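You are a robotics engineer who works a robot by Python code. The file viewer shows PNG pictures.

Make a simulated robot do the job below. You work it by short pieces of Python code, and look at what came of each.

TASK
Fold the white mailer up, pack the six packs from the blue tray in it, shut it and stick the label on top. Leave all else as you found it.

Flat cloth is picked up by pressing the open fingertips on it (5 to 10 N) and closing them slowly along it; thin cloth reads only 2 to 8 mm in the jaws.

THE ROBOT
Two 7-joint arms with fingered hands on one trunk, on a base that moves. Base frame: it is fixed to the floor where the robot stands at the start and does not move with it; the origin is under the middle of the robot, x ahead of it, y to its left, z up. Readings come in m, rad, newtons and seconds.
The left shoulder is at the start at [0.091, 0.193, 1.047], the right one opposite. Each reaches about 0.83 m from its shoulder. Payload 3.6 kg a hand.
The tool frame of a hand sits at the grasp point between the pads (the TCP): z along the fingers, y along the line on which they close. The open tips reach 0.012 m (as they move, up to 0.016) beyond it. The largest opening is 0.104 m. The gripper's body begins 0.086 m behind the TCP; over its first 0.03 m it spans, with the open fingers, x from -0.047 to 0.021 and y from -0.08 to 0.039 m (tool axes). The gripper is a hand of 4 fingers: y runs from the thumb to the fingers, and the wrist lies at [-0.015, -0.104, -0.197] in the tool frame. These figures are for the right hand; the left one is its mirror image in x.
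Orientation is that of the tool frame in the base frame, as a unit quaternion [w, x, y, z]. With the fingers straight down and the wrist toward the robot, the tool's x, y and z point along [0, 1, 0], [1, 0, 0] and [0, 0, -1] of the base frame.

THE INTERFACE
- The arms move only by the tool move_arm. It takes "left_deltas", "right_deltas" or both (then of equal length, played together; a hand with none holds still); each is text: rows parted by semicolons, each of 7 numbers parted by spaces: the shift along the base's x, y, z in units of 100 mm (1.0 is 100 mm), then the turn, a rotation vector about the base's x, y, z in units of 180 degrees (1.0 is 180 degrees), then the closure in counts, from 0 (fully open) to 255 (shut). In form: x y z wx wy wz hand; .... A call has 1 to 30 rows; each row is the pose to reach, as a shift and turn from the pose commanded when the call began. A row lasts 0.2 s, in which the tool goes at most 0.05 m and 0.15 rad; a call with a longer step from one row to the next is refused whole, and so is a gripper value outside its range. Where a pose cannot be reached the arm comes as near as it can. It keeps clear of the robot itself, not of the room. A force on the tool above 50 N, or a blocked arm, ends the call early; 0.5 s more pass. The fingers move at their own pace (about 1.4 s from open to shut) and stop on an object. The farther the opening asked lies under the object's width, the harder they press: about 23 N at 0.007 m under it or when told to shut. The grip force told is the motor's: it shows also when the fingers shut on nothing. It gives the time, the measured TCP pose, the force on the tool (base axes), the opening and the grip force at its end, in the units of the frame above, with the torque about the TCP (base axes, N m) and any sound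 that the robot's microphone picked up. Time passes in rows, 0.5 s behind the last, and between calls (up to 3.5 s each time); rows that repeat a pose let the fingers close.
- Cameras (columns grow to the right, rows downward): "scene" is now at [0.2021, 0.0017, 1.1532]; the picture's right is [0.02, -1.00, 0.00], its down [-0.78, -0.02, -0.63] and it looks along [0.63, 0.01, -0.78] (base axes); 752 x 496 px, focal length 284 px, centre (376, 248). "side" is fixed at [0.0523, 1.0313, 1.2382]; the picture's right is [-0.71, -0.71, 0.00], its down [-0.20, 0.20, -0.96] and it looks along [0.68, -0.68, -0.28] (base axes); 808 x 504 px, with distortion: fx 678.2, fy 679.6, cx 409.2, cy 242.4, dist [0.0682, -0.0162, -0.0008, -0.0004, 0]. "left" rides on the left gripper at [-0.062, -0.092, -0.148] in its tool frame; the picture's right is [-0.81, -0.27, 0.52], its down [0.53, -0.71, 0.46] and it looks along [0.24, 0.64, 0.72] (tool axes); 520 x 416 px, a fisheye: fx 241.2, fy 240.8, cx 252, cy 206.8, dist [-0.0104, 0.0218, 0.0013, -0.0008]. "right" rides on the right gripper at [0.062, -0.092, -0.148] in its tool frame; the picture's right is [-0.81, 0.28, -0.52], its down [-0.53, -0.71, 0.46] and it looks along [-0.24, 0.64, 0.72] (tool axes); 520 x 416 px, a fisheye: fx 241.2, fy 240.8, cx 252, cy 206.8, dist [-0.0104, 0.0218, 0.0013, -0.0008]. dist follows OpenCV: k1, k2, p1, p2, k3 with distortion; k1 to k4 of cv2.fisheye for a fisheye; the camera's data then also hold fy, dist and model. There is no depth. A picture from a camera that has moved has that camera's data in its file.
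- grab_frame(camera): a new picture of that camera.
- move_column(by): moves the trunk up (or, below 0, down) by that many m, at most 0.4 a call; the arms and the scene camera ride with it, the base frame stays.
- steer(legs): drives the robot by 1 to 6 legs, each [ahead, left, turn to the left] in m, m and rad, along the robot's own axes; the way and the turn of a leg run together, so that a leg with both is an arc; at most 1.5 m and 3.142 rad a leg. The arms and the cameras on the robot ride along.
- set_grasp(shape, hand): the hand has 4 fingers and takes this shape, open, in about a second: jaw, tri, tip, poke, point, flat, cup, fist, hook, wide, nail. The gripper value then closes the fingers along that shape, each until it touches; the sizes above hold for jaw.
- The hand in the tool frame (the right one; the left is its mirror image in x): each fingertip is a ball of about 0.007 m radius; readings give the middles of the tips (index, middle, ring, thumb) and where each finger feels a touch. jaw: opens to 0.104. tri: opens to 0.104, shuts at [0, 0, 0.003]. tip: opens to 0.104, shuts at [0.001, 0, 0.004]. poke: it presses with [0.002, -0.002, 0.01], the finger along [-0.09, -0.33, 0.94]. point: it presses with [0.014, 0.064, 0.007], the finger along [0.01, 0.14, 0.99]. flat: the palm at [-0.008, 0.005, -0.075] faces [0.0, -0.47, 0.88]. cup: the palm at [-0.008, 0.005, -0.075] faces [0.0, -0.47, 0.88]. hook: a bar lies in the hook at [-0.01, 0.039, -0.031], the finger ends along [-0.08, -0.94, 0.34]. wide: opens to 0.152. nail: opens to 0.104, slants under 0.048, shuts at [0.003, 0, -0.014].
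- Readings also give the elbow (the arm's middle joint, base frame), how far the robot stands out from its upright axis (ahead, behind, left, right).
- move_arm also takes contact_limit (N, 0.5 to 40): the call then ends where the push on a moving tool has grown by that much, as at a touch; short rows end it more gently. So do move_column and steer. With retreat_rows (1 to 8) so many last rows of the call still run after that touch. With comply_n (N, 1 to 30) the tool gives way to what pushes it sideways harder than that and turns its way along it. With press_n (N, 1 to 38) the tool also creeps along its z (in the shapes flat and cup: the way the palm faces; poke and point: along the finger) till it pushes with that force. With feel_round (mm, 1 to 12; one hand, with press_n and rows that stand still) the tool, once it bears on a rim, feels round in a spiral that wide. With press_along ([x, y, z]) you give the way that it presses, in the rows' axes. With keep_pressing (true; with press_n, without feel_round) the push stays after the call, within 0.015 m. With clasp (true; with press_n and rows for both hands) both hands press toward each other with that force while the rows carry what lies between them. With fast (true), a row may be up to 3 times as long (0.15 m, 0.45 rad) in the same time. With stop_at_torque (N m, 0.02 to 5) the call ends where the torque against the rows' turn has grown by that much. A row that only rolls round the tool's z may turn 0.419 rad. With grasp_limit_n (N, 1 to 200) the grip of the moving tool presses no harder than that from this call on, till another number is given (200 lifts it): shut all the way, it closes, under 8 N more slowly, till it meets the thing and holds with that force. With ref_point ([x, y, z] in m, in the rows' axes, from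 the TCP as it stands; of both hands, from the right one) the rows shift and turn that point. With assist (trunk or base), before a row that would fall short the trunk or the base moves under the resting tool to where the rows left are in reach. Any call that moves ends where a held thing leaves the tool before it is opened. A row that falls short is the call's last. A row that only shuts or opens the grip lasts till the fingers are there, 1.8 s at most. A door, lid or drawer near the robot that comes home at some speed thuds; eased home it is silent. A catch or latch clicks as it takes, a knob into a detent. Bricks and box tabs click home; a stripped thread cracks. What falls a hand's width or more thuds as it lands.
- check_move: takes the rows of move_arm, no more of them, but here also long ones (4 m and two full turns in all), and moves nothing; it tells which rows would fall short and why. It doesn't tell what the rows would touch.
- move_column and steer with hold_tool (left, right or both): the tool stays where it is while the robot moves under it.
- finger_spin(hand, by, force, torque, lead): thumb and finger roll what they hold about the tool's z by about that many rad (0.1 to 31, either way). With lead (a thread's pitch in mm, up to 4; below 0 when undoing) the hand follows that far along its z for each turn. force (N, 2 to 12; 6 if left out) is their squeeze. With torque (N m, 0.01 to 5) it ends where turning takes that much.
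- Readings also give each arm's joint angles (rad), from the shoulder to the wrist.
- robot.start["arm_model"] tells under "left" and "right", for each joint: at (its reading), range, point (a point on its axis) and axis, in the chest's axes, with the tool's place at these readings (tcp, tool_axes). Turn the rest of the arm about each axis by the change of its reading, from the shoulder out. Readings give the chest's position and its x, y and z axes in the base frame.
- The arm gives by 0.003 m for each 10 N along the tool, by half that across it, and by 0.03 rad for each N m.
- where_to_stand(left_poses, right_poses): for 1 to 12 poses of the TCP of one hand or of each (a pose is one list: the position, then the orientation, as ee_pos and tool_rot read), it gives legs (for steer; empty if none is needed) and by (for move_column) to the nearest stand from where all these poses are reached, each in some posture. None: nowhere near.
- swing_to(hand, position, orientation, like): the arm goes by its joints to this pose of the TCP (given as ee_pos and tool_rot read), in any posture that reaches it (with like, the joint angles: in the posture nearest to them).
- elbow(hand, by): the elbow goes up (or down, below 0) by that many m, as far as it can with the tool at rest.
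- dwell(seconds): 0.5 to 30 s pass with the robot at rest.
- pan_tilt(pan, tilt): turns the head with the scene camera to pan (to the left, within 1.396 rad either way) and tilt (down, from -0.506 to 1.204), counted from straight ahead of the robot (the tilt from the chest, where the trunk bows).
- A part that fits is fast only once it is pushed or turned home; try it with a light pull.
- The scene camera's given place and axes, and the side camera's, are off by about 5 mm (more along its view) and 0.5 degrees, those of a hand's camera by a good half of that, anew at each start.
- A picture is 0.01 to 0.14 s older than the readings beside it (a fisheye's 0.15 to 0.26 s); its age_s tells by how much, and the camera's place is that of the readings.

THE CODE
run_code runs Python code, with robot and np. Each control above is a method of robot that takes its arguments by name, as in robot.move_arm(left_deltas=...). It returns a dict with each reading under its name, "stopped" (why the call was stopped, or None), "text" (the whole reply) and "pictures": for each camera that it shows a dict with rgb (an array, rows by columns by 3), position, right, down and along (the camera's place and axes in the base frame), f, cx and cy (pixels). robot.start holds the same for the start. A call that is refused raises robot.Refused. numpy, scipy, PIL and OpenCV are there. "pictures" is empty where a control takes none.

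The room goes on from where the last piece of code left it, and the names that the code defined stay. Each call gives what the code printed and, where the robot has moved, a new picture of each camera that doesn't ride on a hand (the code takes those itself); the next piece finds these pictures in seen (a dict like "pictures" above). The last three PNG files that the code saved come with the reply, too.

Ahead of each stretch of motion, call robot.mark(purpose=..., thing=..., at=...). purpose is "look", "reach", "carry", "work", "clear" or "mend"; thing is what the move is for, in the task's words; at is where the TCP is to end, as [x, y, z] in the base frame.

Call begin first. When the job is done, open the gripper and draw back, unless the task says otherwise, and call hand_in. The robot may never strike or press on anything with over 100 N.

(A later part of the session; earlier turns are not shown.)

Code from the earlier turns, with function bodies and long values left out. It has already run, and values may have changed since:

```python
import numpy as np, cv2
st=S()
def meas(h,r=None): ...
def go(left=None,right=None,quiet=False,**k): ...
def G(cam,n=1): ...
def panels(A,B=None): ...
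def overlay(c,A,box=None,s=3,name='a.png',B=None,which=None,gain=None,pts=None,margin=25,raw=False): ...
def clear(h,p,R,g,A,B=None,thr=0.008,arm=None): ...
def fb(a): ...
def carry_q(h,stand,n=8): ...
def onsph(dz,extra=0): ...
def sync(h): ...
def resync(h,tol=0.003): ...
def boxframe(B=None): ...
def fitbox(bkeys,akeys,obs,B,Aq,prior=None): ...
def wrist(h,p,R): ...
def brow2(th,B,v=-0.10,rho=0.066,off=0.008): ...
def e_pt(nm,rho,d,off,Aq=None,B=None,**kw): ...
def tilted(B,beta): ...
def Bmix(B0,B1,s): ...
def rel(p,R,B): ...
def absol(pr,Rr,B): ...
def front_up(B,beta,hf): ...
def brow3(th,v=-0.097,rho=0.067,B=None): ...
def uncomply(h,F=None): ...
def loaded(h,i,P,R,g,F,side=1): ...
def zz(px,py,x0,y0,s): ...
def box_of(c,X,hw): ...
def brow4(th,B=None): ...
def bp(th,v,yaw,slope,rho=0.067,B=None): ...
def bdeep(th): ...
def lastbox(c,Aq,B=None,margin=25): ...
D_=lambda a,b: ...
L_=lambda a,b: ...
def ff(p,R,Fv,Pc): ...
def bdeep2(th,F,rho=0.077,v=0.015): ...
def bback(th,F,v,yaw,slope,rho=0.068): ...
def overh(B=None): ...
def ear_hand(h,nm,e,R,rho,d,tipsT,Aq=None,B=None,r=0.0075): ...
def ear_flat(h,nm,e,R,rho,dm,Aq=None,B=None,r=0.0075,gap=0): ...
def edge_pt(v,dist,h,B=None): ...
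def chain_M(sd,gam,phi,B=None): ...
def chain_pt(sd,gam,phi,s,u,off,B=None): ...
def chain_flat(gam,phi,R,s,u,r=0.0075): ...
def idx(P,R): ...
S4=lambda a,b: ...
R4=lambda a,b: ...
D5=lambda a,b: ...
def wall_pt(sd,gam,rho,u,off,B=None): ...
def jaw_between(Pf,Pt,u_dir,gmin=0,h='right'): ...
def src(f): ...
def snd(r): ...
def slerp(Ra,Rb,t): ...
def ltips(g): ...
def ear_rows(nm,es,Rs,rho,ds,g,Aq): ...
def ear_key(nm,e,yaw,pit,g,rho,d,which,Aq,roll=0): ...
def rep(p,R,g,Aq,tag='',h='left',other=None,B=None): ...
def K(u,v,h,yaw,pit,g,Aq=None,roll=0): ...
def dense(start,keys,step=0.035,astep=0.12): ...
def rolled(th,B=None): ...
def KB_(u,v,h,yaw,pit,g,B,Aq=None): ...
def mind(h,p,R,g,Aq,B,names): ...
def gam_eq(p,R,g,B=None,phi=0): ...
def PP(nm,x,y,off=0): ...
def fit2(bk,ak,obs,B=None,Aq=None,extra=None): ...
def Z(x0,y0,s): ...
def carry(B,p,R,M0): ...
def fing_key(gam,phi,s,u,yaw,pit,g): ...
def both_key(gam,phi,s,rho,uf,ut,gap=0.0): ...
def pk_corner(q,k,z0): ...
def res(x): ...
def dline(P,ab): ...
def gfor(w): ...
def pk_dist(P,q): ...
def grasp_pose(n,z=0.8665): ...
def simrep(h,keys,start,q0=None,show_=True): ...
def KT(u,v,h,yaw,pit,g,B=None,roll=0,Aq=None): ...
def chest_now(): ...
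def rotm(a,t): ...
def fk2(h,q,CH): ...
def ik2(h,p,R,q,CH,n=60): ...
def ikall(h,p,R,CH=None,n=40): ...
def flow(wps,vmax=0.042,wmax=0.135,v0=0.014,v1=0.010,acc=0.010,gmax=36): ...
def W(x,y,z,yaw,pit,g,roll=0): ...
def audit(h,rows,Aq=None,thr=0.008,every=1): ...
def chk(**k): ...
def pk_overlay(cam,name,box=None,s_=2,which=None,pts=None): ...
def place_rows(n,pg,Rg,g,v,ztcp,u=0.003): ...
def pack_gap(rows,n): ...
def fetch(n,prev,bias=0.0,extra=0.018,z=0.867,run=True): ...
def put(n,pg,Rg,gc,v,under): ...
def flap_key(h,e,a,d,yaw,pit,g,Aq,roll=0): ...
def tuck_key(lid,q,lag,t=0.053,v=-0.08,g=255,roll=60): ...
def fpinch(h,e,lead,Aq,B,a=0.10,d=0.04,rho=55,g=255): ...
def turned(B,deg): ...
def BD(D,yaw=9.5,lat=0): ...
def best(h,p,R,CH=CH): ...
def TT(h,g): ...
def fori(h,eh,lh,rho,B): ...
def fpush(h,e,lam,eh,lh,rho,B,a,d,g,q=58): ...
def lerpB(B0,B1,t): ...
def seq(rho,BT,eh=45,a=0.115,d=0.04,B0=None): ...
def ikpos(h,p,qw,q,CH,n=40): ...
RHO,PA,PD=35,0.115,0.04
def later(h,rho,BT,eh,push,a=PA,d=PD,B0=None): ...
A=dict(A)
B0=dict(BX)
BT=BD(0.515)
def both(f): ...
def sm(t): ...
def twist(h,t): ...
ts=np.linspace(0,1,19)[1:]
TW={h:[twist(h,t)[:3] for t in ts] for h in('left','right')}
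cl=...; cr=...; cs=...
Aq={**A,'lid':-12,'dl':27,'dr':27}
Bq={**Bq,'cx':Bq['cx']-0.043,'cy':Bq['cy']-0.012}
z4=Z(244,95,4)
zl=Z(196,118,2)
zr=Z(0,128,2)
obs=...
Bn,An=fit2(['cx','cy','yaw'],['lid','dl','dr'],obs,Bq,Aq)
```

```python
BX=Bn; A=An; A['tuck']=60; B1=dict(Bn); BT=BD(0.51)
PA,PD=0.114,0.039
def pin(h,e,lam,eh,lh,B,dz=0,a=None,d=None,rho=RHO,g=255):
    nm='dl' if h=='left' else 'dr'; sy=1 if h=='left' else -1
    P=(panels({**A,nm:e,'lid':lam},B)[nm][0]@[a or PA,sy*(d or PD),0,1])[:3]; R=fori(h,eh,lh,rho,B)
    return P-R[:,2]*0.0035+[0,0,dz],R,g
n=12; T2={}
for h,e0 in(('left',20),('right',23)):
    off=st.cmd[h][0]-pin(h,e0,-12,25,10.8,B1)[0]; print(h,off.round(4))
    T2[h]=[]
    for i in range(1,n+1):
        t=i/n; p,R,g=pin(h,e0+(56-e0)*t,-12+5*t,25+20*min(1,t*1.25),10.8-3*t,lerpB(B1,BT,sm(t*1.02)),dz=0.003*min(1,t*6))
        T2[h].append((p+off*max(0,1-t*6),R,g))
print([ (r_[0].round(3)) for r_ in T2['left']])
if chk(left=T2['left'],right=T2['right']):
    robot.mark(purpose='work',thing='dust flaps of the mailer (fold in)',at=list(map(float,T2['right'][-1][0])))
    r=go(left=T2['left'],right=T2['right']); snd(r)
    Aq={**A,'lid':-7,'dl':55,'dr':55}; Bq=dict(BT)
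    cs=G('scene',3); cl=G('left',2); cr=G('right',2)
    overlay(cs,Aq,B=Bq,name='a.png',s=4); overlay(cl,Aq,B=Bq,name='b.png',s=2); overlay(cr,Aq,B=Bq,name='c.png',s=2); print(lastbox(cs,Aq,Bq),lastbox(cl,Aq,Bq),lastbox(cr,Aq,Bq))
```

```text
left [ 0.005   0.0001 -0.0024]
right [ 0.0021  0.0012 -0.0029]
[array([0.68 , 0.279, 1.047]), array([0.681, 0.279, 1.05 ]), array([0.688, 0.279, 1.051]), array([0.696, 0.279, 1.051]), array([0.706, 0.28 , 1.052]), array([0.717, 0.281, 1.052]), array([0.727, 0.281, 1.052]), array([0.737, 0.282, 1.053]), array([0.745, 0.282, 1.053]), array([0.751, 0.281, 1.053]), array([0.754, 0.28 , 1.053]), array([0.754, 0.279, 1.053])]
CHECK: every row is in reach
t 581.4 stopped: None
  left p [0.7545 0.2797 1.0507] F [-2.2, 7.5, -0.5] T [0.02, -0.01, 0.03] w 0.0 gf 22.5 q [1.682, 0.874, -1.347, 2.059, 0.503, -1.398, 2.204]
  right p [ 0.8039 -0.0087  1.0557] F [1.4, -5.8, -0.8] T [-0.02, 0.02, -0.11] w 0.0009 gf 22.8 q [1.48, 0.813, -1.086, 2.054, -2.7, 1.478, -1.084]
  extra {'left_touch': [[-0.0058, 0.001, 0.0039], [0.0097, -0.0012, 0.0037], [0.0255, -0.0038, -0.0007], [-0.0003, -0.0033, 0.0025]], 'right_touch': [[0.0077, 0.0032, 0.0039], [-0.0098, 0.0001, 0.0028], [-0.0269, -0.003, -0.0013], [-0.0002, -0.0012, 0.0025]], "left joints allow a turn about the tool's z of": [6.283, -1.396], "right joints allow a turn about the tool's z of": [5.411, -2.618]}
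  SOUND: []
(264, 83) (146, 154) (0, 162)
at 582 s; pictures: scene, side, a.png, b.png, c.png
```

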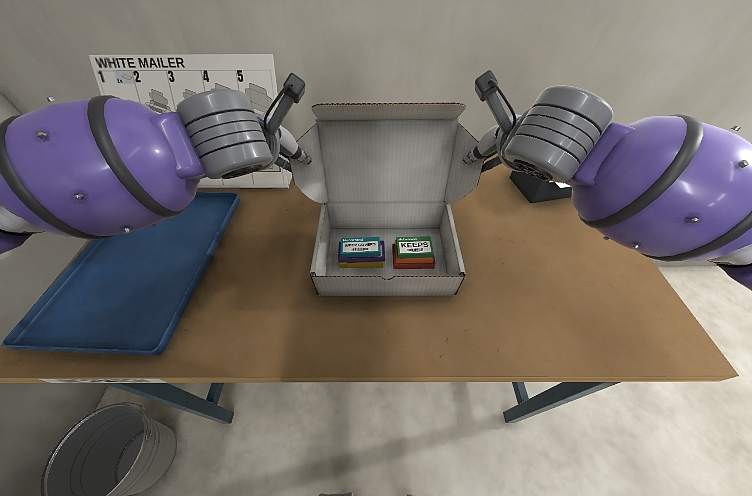

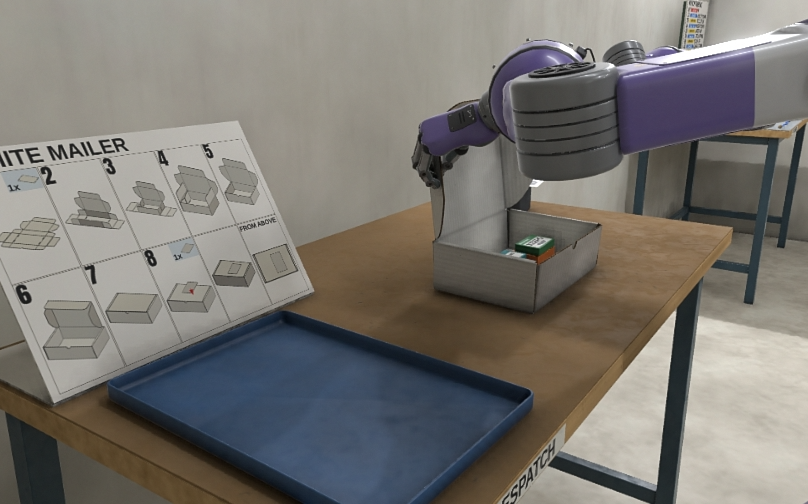

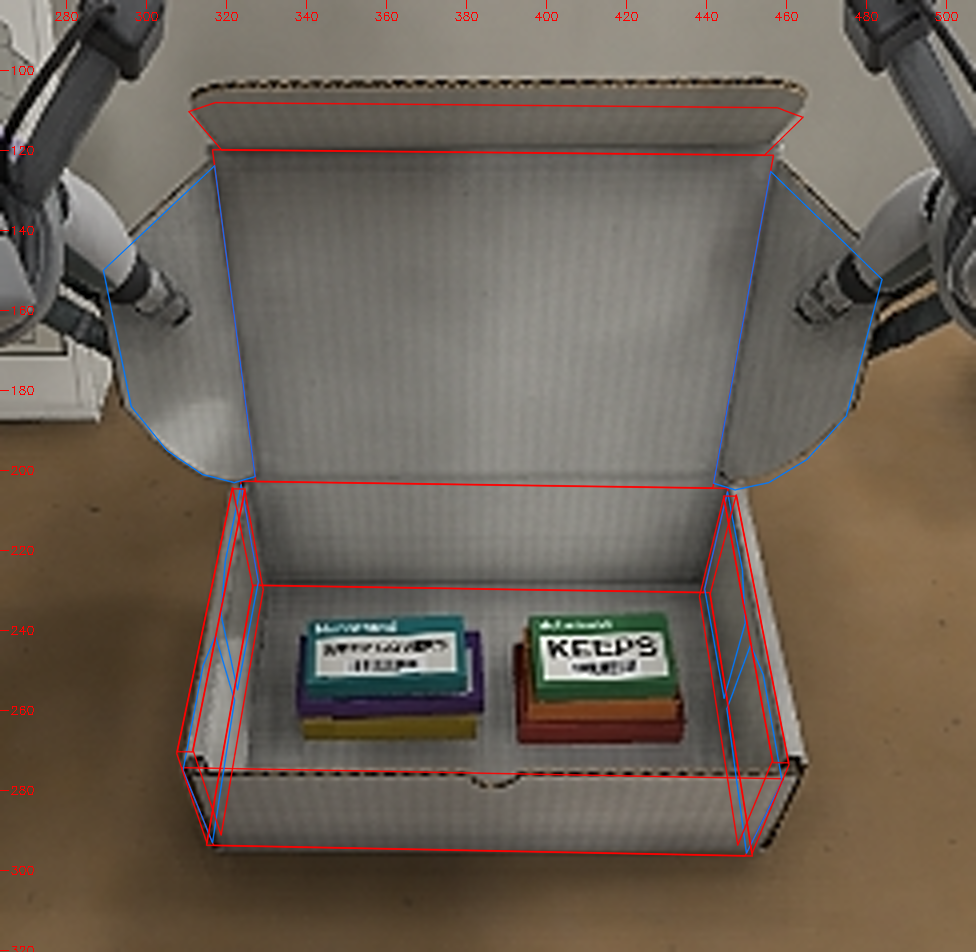

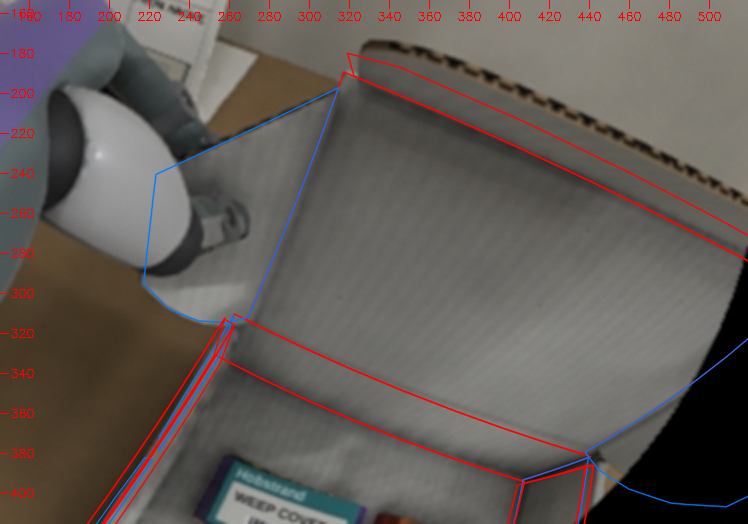

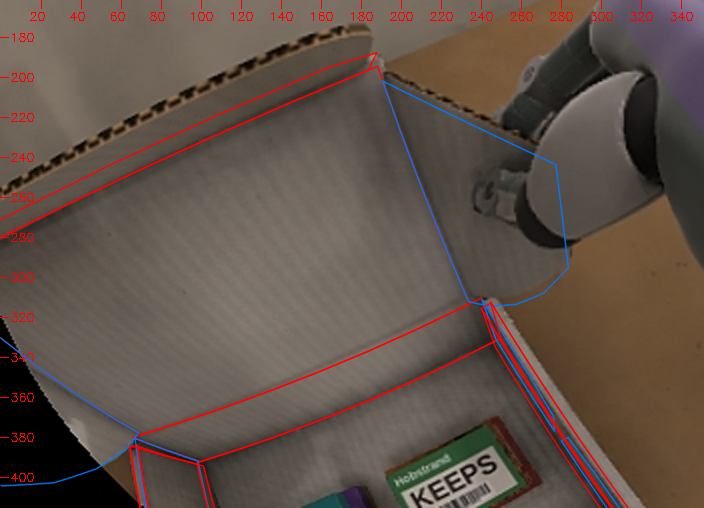

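```python
z4=Z(264,83,4); zl=Z(146,154,2); zr=Z(0,162,2)
obs=[(cs,z4(216,851),PP('floor',-0.0863,0.1331)),(cs,z4(765,850),PP('floor',-0.0863,-0.1331)),
(cs,z4(213,149),PP('lid',0.1687,0.1214)),(cs,z4(779,147),PP('lid',0.1687,-0.1214)),(cs,z4(128,405),PP('dl',0.075,0.069)),(cs,z4(852,405),PP('dr',0.075,-0.069)),
(cl,zl(344,72),PP('lid',0.1687,0.1214)),(cr,zr(381,60),PP('lid',0.1687,-0.1214)),(cl,zl(143,284),PP('dl',0.075,0.069)),(cr,zr(571,258),PP('dr',0.075,-0.069)),(cs,z4(495,772),PP('f',0.0777,0))]
print(np.round(panels(A,BX)['f'][1],4))
Bn,An=fit2(['cx','cy','yaw'],['lid','dl','dr'],obs[:-1],Bq,Aq); An['tuck']=55
overlay(cs,An,B=Bn,name='a.png',s=4); overlay(cl,An,B=Bn,name='b.png',s=2); overlay(cr,An,B=Bn,name='c.png',s=2)
def pinfo(An,Bn):
  for h,nm in(('left','dl'),('right','dr')):
    p,R=meas(h); M=panels(An,Bn)[nm][0]; T=p+np.array(st.r[h+'_fingertips'])@R.T
    print(h,((T-M[:3,3])@M[:3,:3]).round(4).tolist(),'cmd pt',((st.cmd[h][0]+st.cmd[h][1][:,2]*0.0035-M[:3,3])@M[:3,:3]).round(4),'meas pt',((p+R[:,2]*0.0035-M[:3,3])@M[:3,:3]).round(4))
pinfo(An,Bn)
```

```text
[[ 0.     -0.1296]
 [-0.0778 -0.1296]
 [-0.0778  0.1296]
 [ 0.      0.1296]]
{'cx': 0.7033, 'cy': 0.1196, 'yaw': 10.53} {'lid': -7.5, 'dl': 52.0, 'dr': 54.5} res [ 0.  -0.3 -0.7  0.5  0.7  0.5 -0.9  1.2  0.7  0.4  0.   1.2  1.4  1.8 -1.1  0.1 -0.1 -0.2 -0.6 -0.4]
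left [[0.1187, 0.035, -0.0054], [0.1095, 0.0452, -0.0067], [0.0988, 0.0604, -0.0081], [0.1148, 0.0402, 0.0056]] cmd pt [ 0.1172  0.0393 -0.    ] meas pt [ 0.1148  0.039  -0.0015]
right [[0.1242, -0.0355, -0.0029], [0.1125, -0.0481, -0.0047], [0.103, -0.0631, -0.0066], [0.1194, -0.0415, 0.0091]] cmd pt [ 0.1163 -0.0406  0.0052] meas pt [ 0.119  -0.0409  0.0024]
at 582 s; pictures: a.png, b.png, c.png
```

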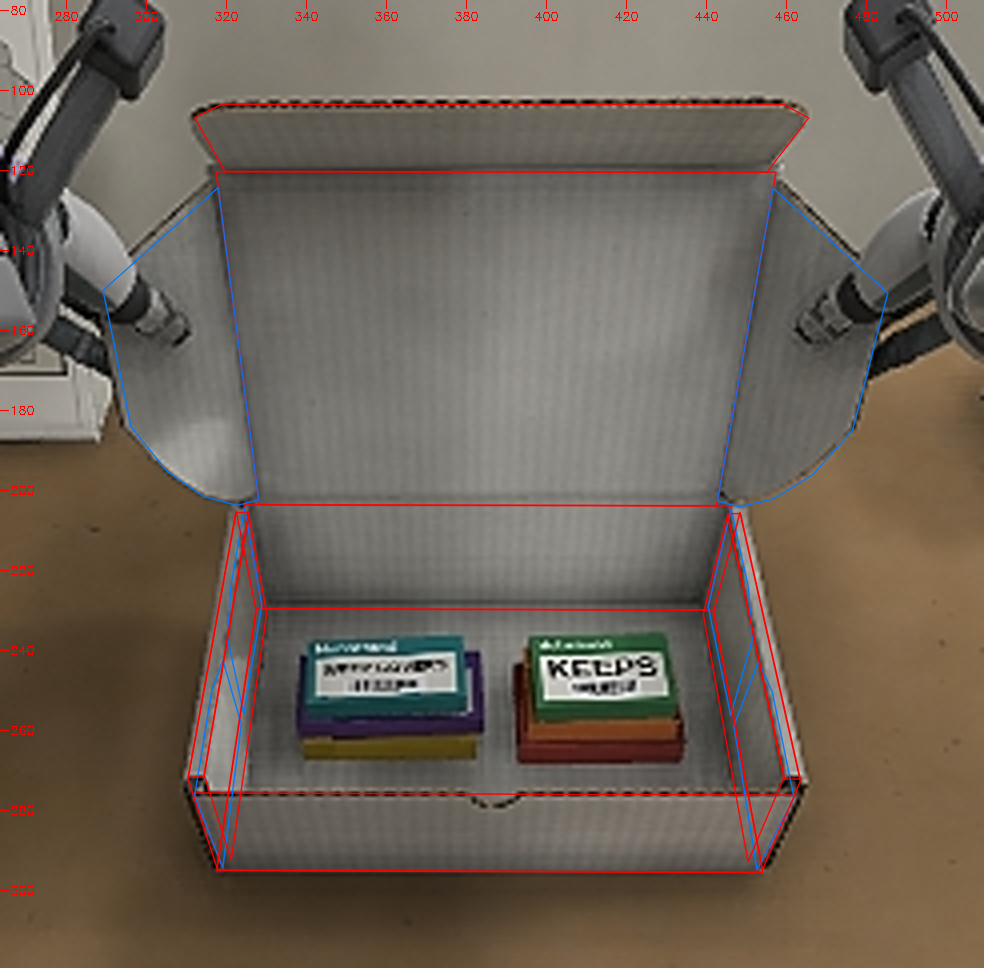

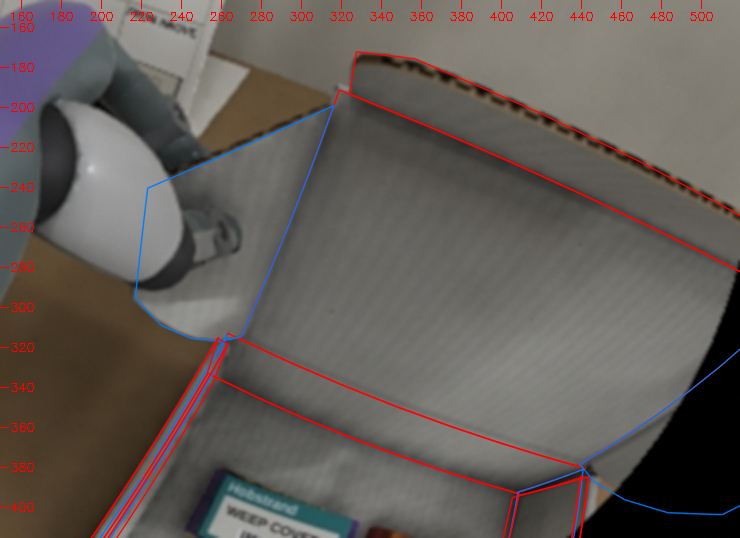

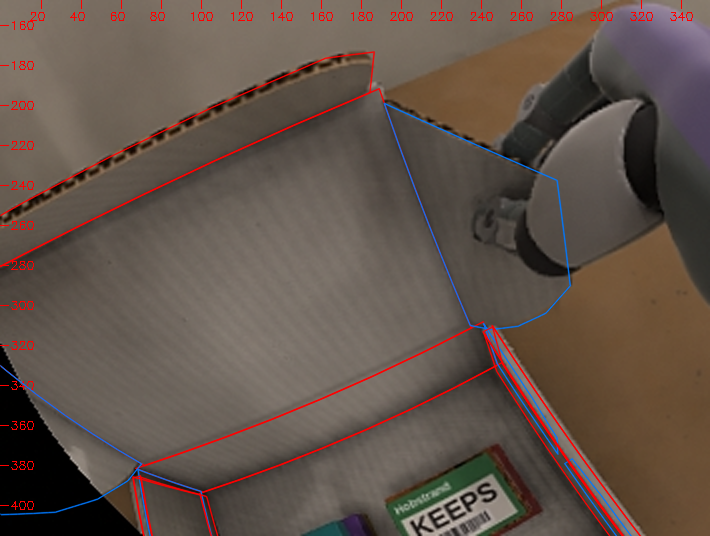

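```python
BX=Bn; A=An; yb=BX['yaw']
def eq(h): return A['dl' if h=='left' else 'dr']
n=8; T3={}
for h,a_,d_ in(('left',0.115,0.038),('right',0.119,0.039)):
    e0=eq(h); p0,R0=st.cmd[h]; nm='dl' if h=='left' else 'dr'; sy=1 if h=='left' else -1
    pt=lambda e,lam:(panels({**A,nm:e,'lid':lam},BX)[nm][0]@[a_,sy*d_,0,1])[:3]
    R1=fori(h,42,10,RHO,BX); T3[h]=[]
    for i in range(1,n+1):
        t=i/n; T3[h].append((p0+pt(e0+(81-e0)*t,-7.5+19.5*t)-pt(e0,-7.5)+[0,0,-0.0035*min(1,t*3)],slerp(R0,R1,t),255))
Aq={**A,'lid':12,'dl':80,'dr':80}
for h in T3: print(h,clear(h,*T3[h][-1],Aq,thr=0.008))
if chk(left=T3['left'],right=T3['right']):
    robot.mark(purpose='work',thing='dust flaps of the mailer (fold in)',at=list(map(float,T3['right'][-1][0])))
    r=go(left=T3['left'],right=T3['right'],grasp_limit_n=14); snd(r); Bq=dict(BX)
    cs=G('scene',3); cl=G('left',2); cr=G('right',2)
    overlay(cs,Aq,B=Bq,name='a.png',s=4); overlay(cl,Aq,B=Bq,name='b.png',s=2); overlay(cr,Aq,B=Bq,name='c.png',s=2); print(lastbox(cs,Aq,Bq),lastbox(cl,Aq,Bq),lastbox(cr,Aq,Bq))
```

```text
left index/dl:-6 middle/dl:2 thumb/dl:-10
right index/dr:-9 middle/dr:-3 ring/dr:8 thumb/dr:-4
CHECK: every row is in reach
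t 583.6 stopped: None
  left p [0.7109 0.2588 1.0418] F [0.1, 10.1, 5.7] T [0.08, -0.21, 0.33] w 0.0 gf 14.3 q [1.635, 0.902, -1.391, 2.25, 0.372, -1.497, 2.316]
  right p [ 0.7545 -0.0051  1.0422] F [1.6, -11.4, 2.9] T [0.05, -0.15, -0.44] w 0.0013 gf 13.9 q [1.4, 0.883, -1.11, 2.25, -2.796, 1.496, -1.009]
  extra {'left_touch': [[-0.005, 0.0061, 0.0058], [0.0076, -0.0023, 0.0062], None, [-0.0001, -0.0028, 0.0009]], 'right_touch': [[0.0075, 0.0079, 0.0054], [-0.0083, -0.0008, 0.0077], None, [0.0001, -0.0017, 0.0008]], "left joints allow a turn about the tool's z of": [6.283, -1.222], "right joints allow a turn about the tool's z of": [5.585, -0.175]}
  SOUND: []
(278, 112) (159, 154) (0, 149)
at 584 s; pictures: scene, side, a.png, b.png, c.png
```

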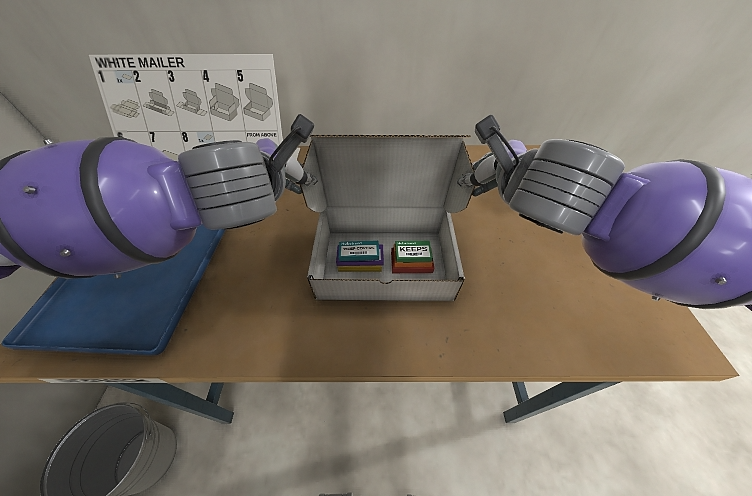

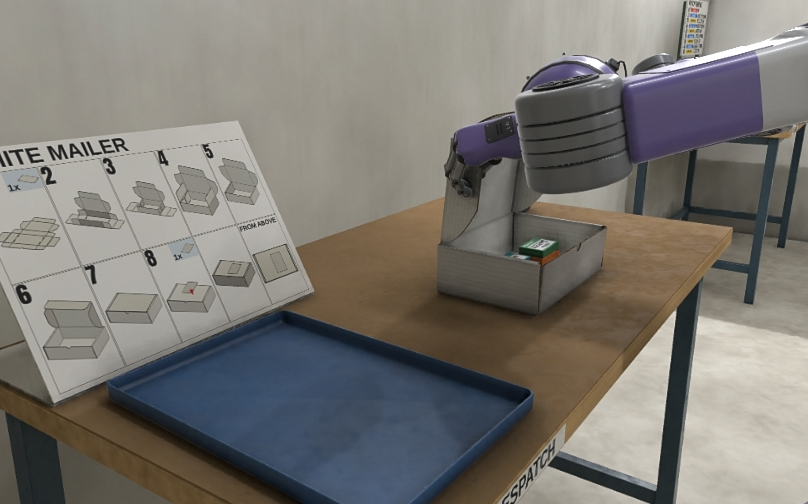

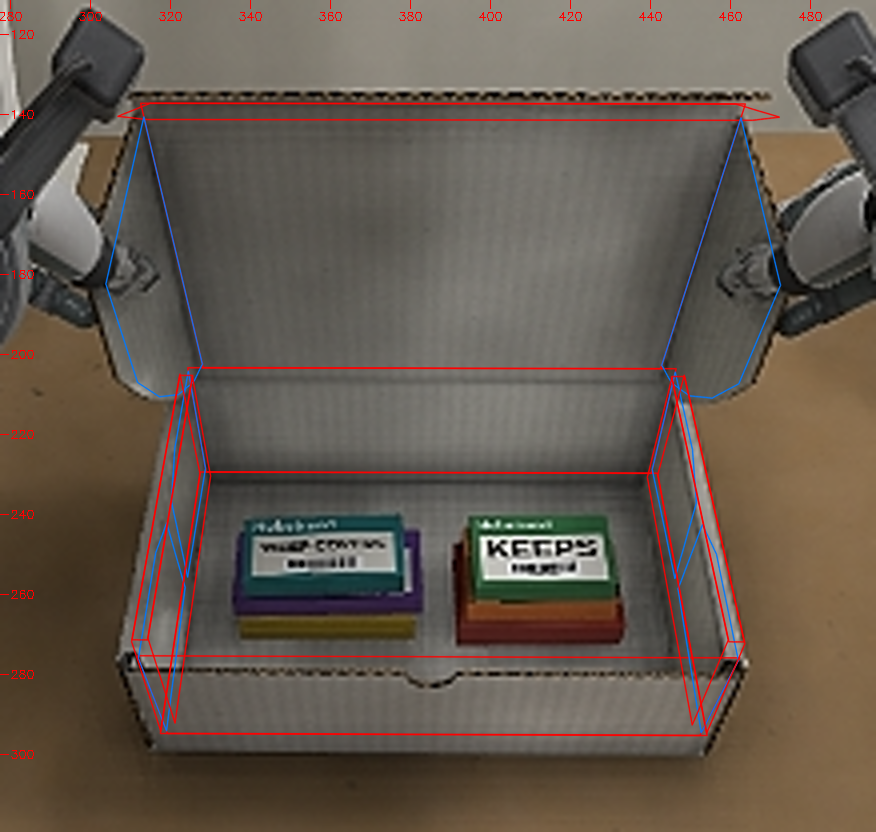

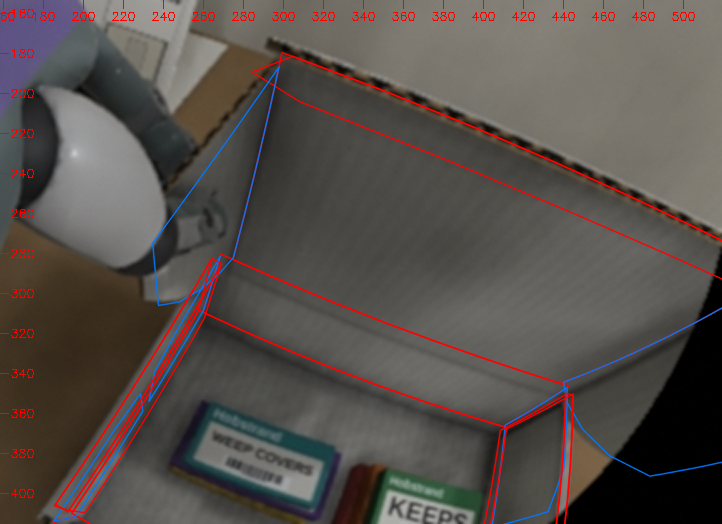

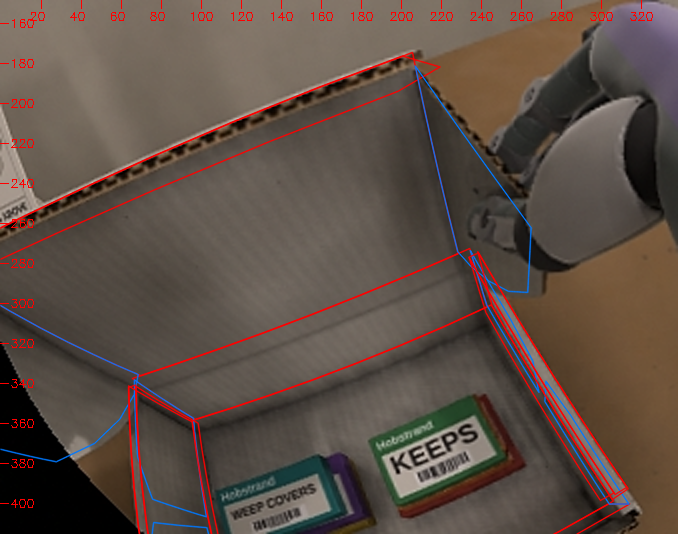

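```python
z4=Z(278,112,4); zl=Z(159,154,2); zr=Z(0,149,2)
obs=[(cs,z4(153,752),PP('floor',-0.0863,0.1331)),(cs,z4(707,755),PP('floor',-0.0863,-0.1331)),
(cs,z4(117,379),PP('dl',0.075,0.069)),(cs,z4(752,384),PP('dr',0.075,-0.069)),(cs,z4(738,103),PP('lid',0.1687,-0.1214)),(cs,z4(138,100),PP('lid',0.1687,0.1214)),
(cl,zl(280,50),PP('lid',0.1687,0.1214)),(cr,zr(415,54),PP('lid',0.1687,-0.1214)),(cl,zl(144,301),PP('dl',0.075,0.069)),(cr,zr(546,294),PP('dr',0.075,-0.069))]
Bn,An=fit2(['cx','cy','yaw'],['lid','dl','dr'],obs,Bq,Aq)
overlay(cs,An,B=Bn,name='a.png',s=4); overlay(cl,An,B=Bn,name='b.png',s=2); overlay(cr,An,B=Bn,name='c.png',s=2); pinfo(An,Bn)
```

```text
{'cx': 0.6937, 'cy': 0.119, 'yaw': 9.8431} {'lid': 9.3, 'dl': 75.8, 'dr': 74.5} res [ 0.  -1.1 -0.3  0.1  1.   0.6  0.9  0.9  2.   0.5  0.2  0.1  0.6 -0.3 -0.9 -0.1 -1.2  0.3 -0.5 -0.1]
left [[0.1153, 0.0283, -0.0085], [0.1087, 0.0426, -0.0113], [0.1019, 0.0577, -0.017], [0.1165, 0.0408, 0.0042]] cmd pt [0.1112 0.036  0.0028] meas pt [ 0.1141  0.0365 -0.0031]
right [[0.1177, -0.0283, -0.0066], [0.1094, -0.0433, -0.0086], [0.102, -0.059, -0.0126], [0.1175, -0.0406, 0.0055]] cmd pt [ 0.111  -0.0379  0.0069] meas pt [ 0.1148 -0.0381  0.0004]
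at 584 s; pictures: a.png, b.png, c.png
```

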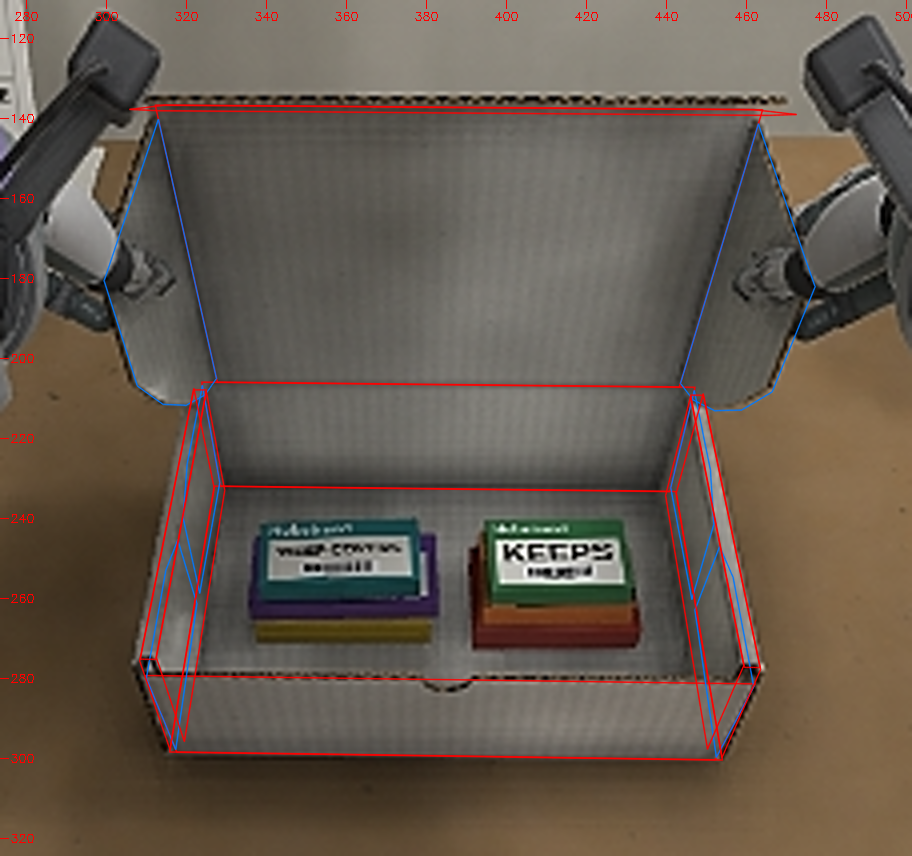

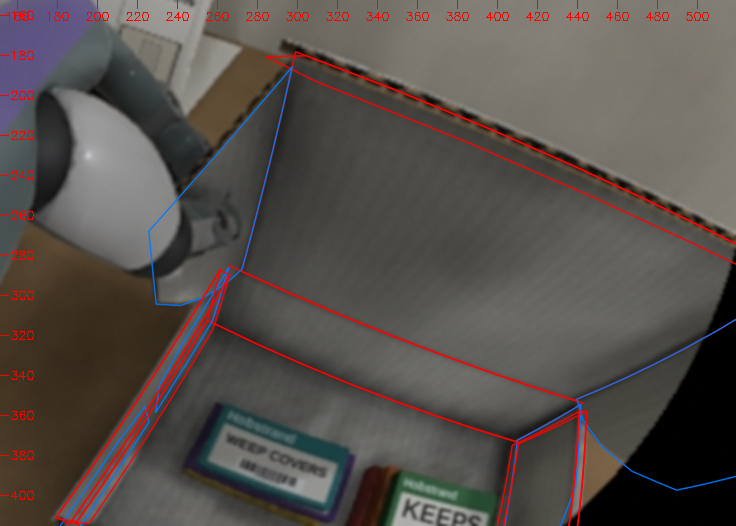

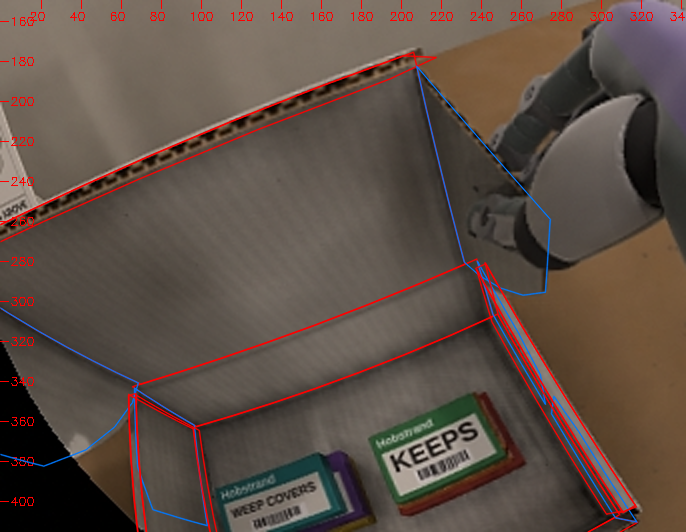

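```python
BX=Bn; A=An; yb=BX['yaw']
def ipush(h,e,lam,eh,lh,a,d,g,off=-0.004,rho=RHO,B=None):
    B=B or BX; nm='dl' if h=='left' else 'dr'; sy=1 if h=='left' else -1
    M=panels({**A,nm:e,'lid':lam},B)[nm][0]; R=fori(h,eh,lh,rho,B)
    return (M@[a,sy*d,off,1])[:3]-R@TT(h,g)[0],R,g
n=10; T4={}
for h in('left','right'):
    p0,R0=st.cmd[h]; k0=ipush(h,76,9.3,42,10,0.1145,0.028,250); off=p0-k0[0]; print(h,off.round(4)); T4[h]=[]
    for i in range(1,n+1):
        t=i/n; g=255-120*min(1,(i)/8); gk=250-115*np.clip((i-1)/8,0,1)
        p,R,_=ipush(h,76+22*t,9.3+4*t,42-20*sm(t*1.3-0.3),10,0.1145,0.028-0.002*t,gk)
        T4[h].append((p+off*(1-t),R,g))
        if h=='left': print(i,round(g),mind(h,p,R,gk,{**A,'dl':76+22*t,'lid':9.3+4*t},BX,['dl'])[:2],clear(h,p,R,gk,{**A,'dl':76+22*t-8,'lid':9.3+4*t},thr=0.008))
LW={h:[ipush(h,98,lam,eh,lh,0.113,0.026,135) for lam,eh,lh in((25,15,8),(40,9,6),(56,3,5))] for h in T4}
ok=chk(left=T4['left']+LW['left'],right=T4['right']+LW['right'])
```

```text
left [ 0.0005 -0.0031 -0.0002]
1 240 (np.float64(-0.009701235355421734), 'dl') index/dl:-8 middle/dl:-2 ring/dl:6 thumb/dl:-0
2 225 (np.float64(-0.007553485202394846), 'dl') index/dl:-8 middle/dl:-1 ring/dl:7 thumb/dl:3
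3 210 (np.float64(-0.005054701666187027), 'dl') index/dl:-8 middle/dl:-1 thumb/dl:5
4 195 (np.float64(-0.004500000000000018), 'dl') index/dl:-8 middle/dl:0 thumb/dl:6
5 180 (np.float64(-0.004499999999999987), 'dl') index/dl:-8 middle/dl:1 thumb/dl:6
6 165 (np.float64(-0.004499999999999952), 'dl') index/dl:-8 middle/dl:2 thumb/dl:7
7 150 (np.float64(-0.004499999999999978), 'dl') index/dl:-8 middle/dl:3
8 135 (np.float64(-0.0045000000000000005), 'dl') index/dl:-8 middle/dl:4
9 135 (np.float64(-0.0045000000000000075), 'dl') index/dl:-8 middle/dl:4
10 135 (np.float64(-0.004500000000000006), 'dl') index/dl:-8 middle/dl:4
right [-0.0036  0.0052 -0.0007]
CHECK: every row is in reach
at 584 s; pictures: scene, side
```

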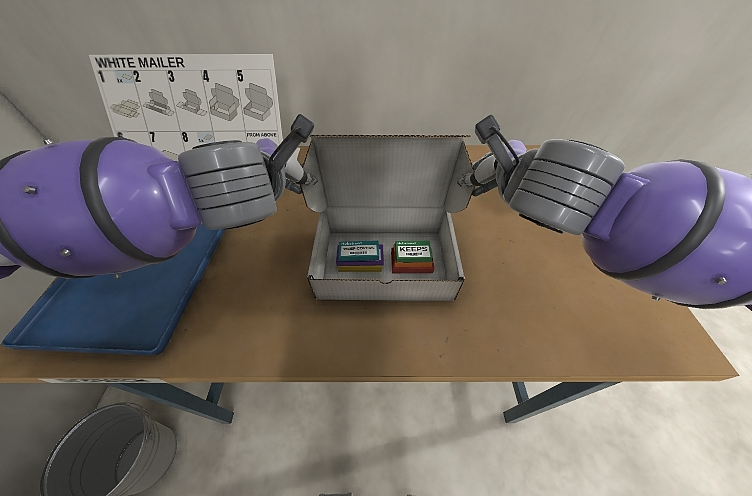

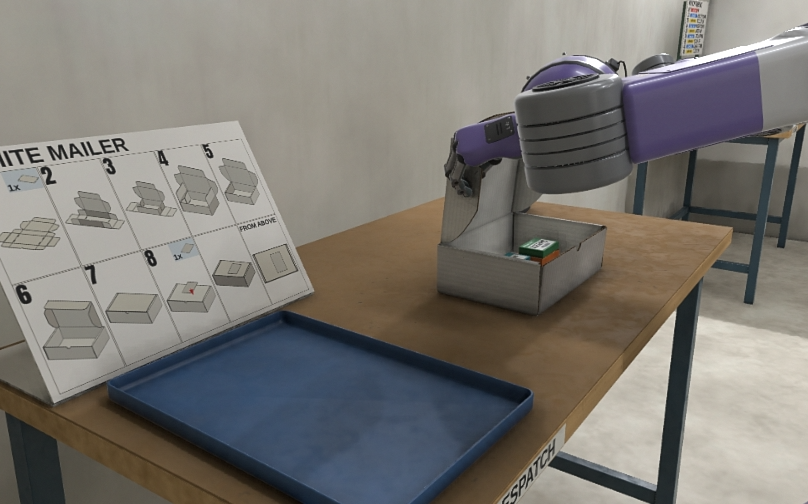

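```python
robot.mark(purpose='work',thing='dust flaps of the mailer (press in)',at=list(map(float,T4['right'][-1][0])))
r=go(left=T4['left'],right=T4['right']); snd(r); Bq=dict(BX); Aq={**A,'lid':13.3,'dl':97,'dr':97}
cs=G('scene',3); cl=G('left',2); cr=G('right',2)
overlay(cs,Aq,B=Bq,name='a.png',s=4); overlay(cl,Aq,B=Bq,name='b.png',s=2); overlay(cr,Aq,B=Bq,name='c.png',s=2); print(lastbox(cs,Aq,Bq),lastbox(cl,Aq,Bq),lastbox(cr,Aq,Bq))
```

```text
t 586.1 stopped: None
  left p [0.6845 0.2375 1.0332] F [-0.5, 4.0, 1.5] T [-0.03, -0.04, 0.16] w 0.05 gf 0.1 q [1.649, 1.066, -1.426, 2.3, 0.468, -1.103, 2.049]
  right p [0.725  0.0053 1.036 ] F [1.8, -3.6, 1.6] T [0.01, -0.02, -0.14] w 0.0518 gf 0.1 q [1.393, 1.042, -1.115, 2.29, -2.632, 1.138, -1.274]
  extra {'left_touch': [[-0.0097, 0.0348, 0.0116], None, None, None], 'right_touch': [[0.0098, 0.0394, 0.012], None, None, None], "left joints allow a turn about the tool's z of": [6.283, -1.571], "right joints allow a turn about the tool's z of": [5.236, -1.047]}
  SOUND: []
(279, 116) (193, 123) (0, 128)
at 587 s; pictures: scene, side, a.png, b.png, c.png
```

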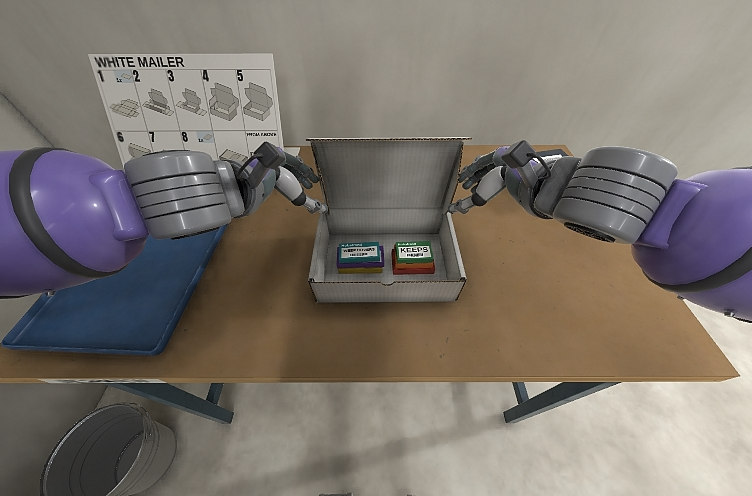

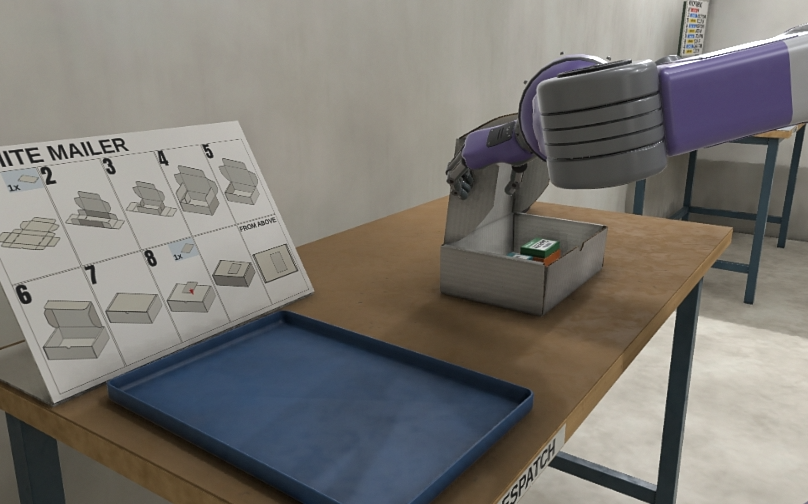

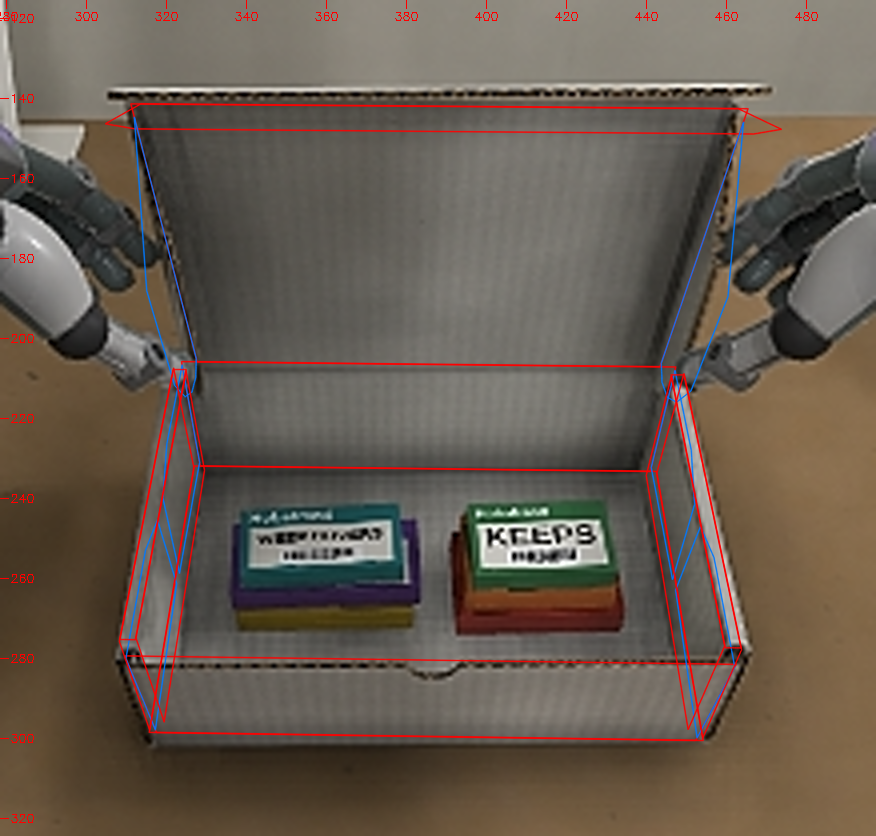

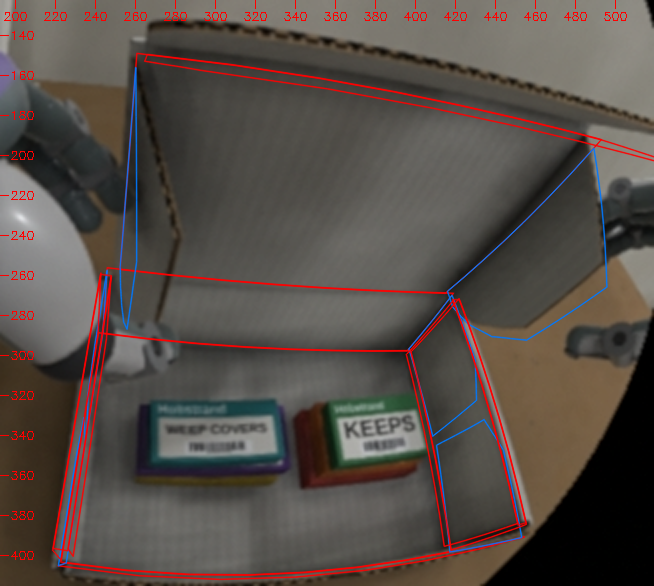

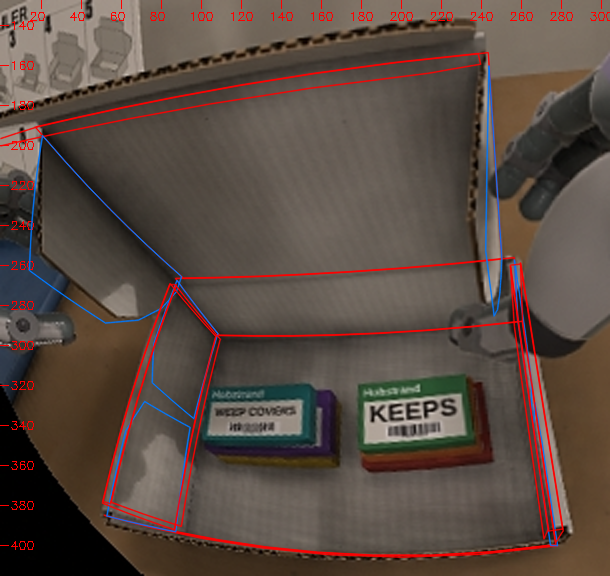

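```python
z4=Z(279,116,4); zl=Z(193,123,2); zr=Z(0,128,2)
obs=[(cs,z4(150,745),PP('floor',-0.0863,0.1331)),(cs,z4(708,742),PP('floor',-0.0863,-0.1331)),
(cl,zl(137,40),PP('lid',0.1687,0.1214)),(cr,zr(481,34),PP('lid',0.1687,-0.1214)),(cl,zl(178,238),PP('dl',0.138,0.069)),(cr,zr(471,222),PP('dr',0.138,-0.069)),
(cr,zr(40,250),PP('dl',0.138,0.069)),(cr,zr(104,315),PP('dl',0.075,0.069)),(cl,zl(604,268),PP('dr',0.138,-0.069)),(cl,zl(525,327),PP('dr',0.075,-0.069)),(cl,zl(587,132),PP('lid',0.1687,-0.1214)),(cr,zr(42,125),PP('lid',0.1687,0.1214))]
Bn,An=fit2(['cx','cy','yaw'],['lid','dl','dr'],obs,Bq,Aq)
overlay(cs,An,B=Bn,name='a.png',s=4); overlay(cl,An,B=Bn,name='b.png',s=2); overlay(cr,An,B=Bn,name='c.png',s=2)
def iinfo(An,Bn):
  for h,nm in(('left','dl'),('right','dr')):
    p,R=meas(h); M=panels(An,Bn)[nm][0]; T=p+np.array(st.r[h+'_fingertips'])@R.T; c=st.cmd[h][0]+st.cmd[h][1]@TT(h,st.g[h])[0]
    print(h,((T-M[:3,3])@M[:3,:3]).round(4).tolist(),'cmd idx',((c-M[:3,3])@M[:3,:3]).round(4))
iinfo(An,Bn)
```

```text
{'cx': 0.6896, 'cy': 0.118, 'yaw': 10.9171} {'lid': 9.0, 'dl': 107.3, 'dr': 100.3} res [ 0.2 -0.2 -0.2  0.3 -0.9  0.6  0.9  1.3 -0.4 -0.2  0.1 -0.3  0.   0.5  4.8  0.1 -0.5 -1.8  0.4  1.   1.7 -4.  -1.8 -3.8]
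left [[0.1117, 0.0255, -0.0107], [0.101, 0.028, -0.0249], [0.0955, 0.0289, -0.0404], [0.1084, 0.0917, -0.0114]] cmd idx [ 0.1115  0.0273 -0.0082]
right [[0.1153, -0.0282, -0.009], [0.1058, -0.0353, -0.021], [0.0987, -0.038, -0.0364], [0.111, -0.0957, 0.0018]] cmd idx [ 0.112  -0.0323 -0.0068]
at 587 s; pictures: a.png, b.png, c.png
```

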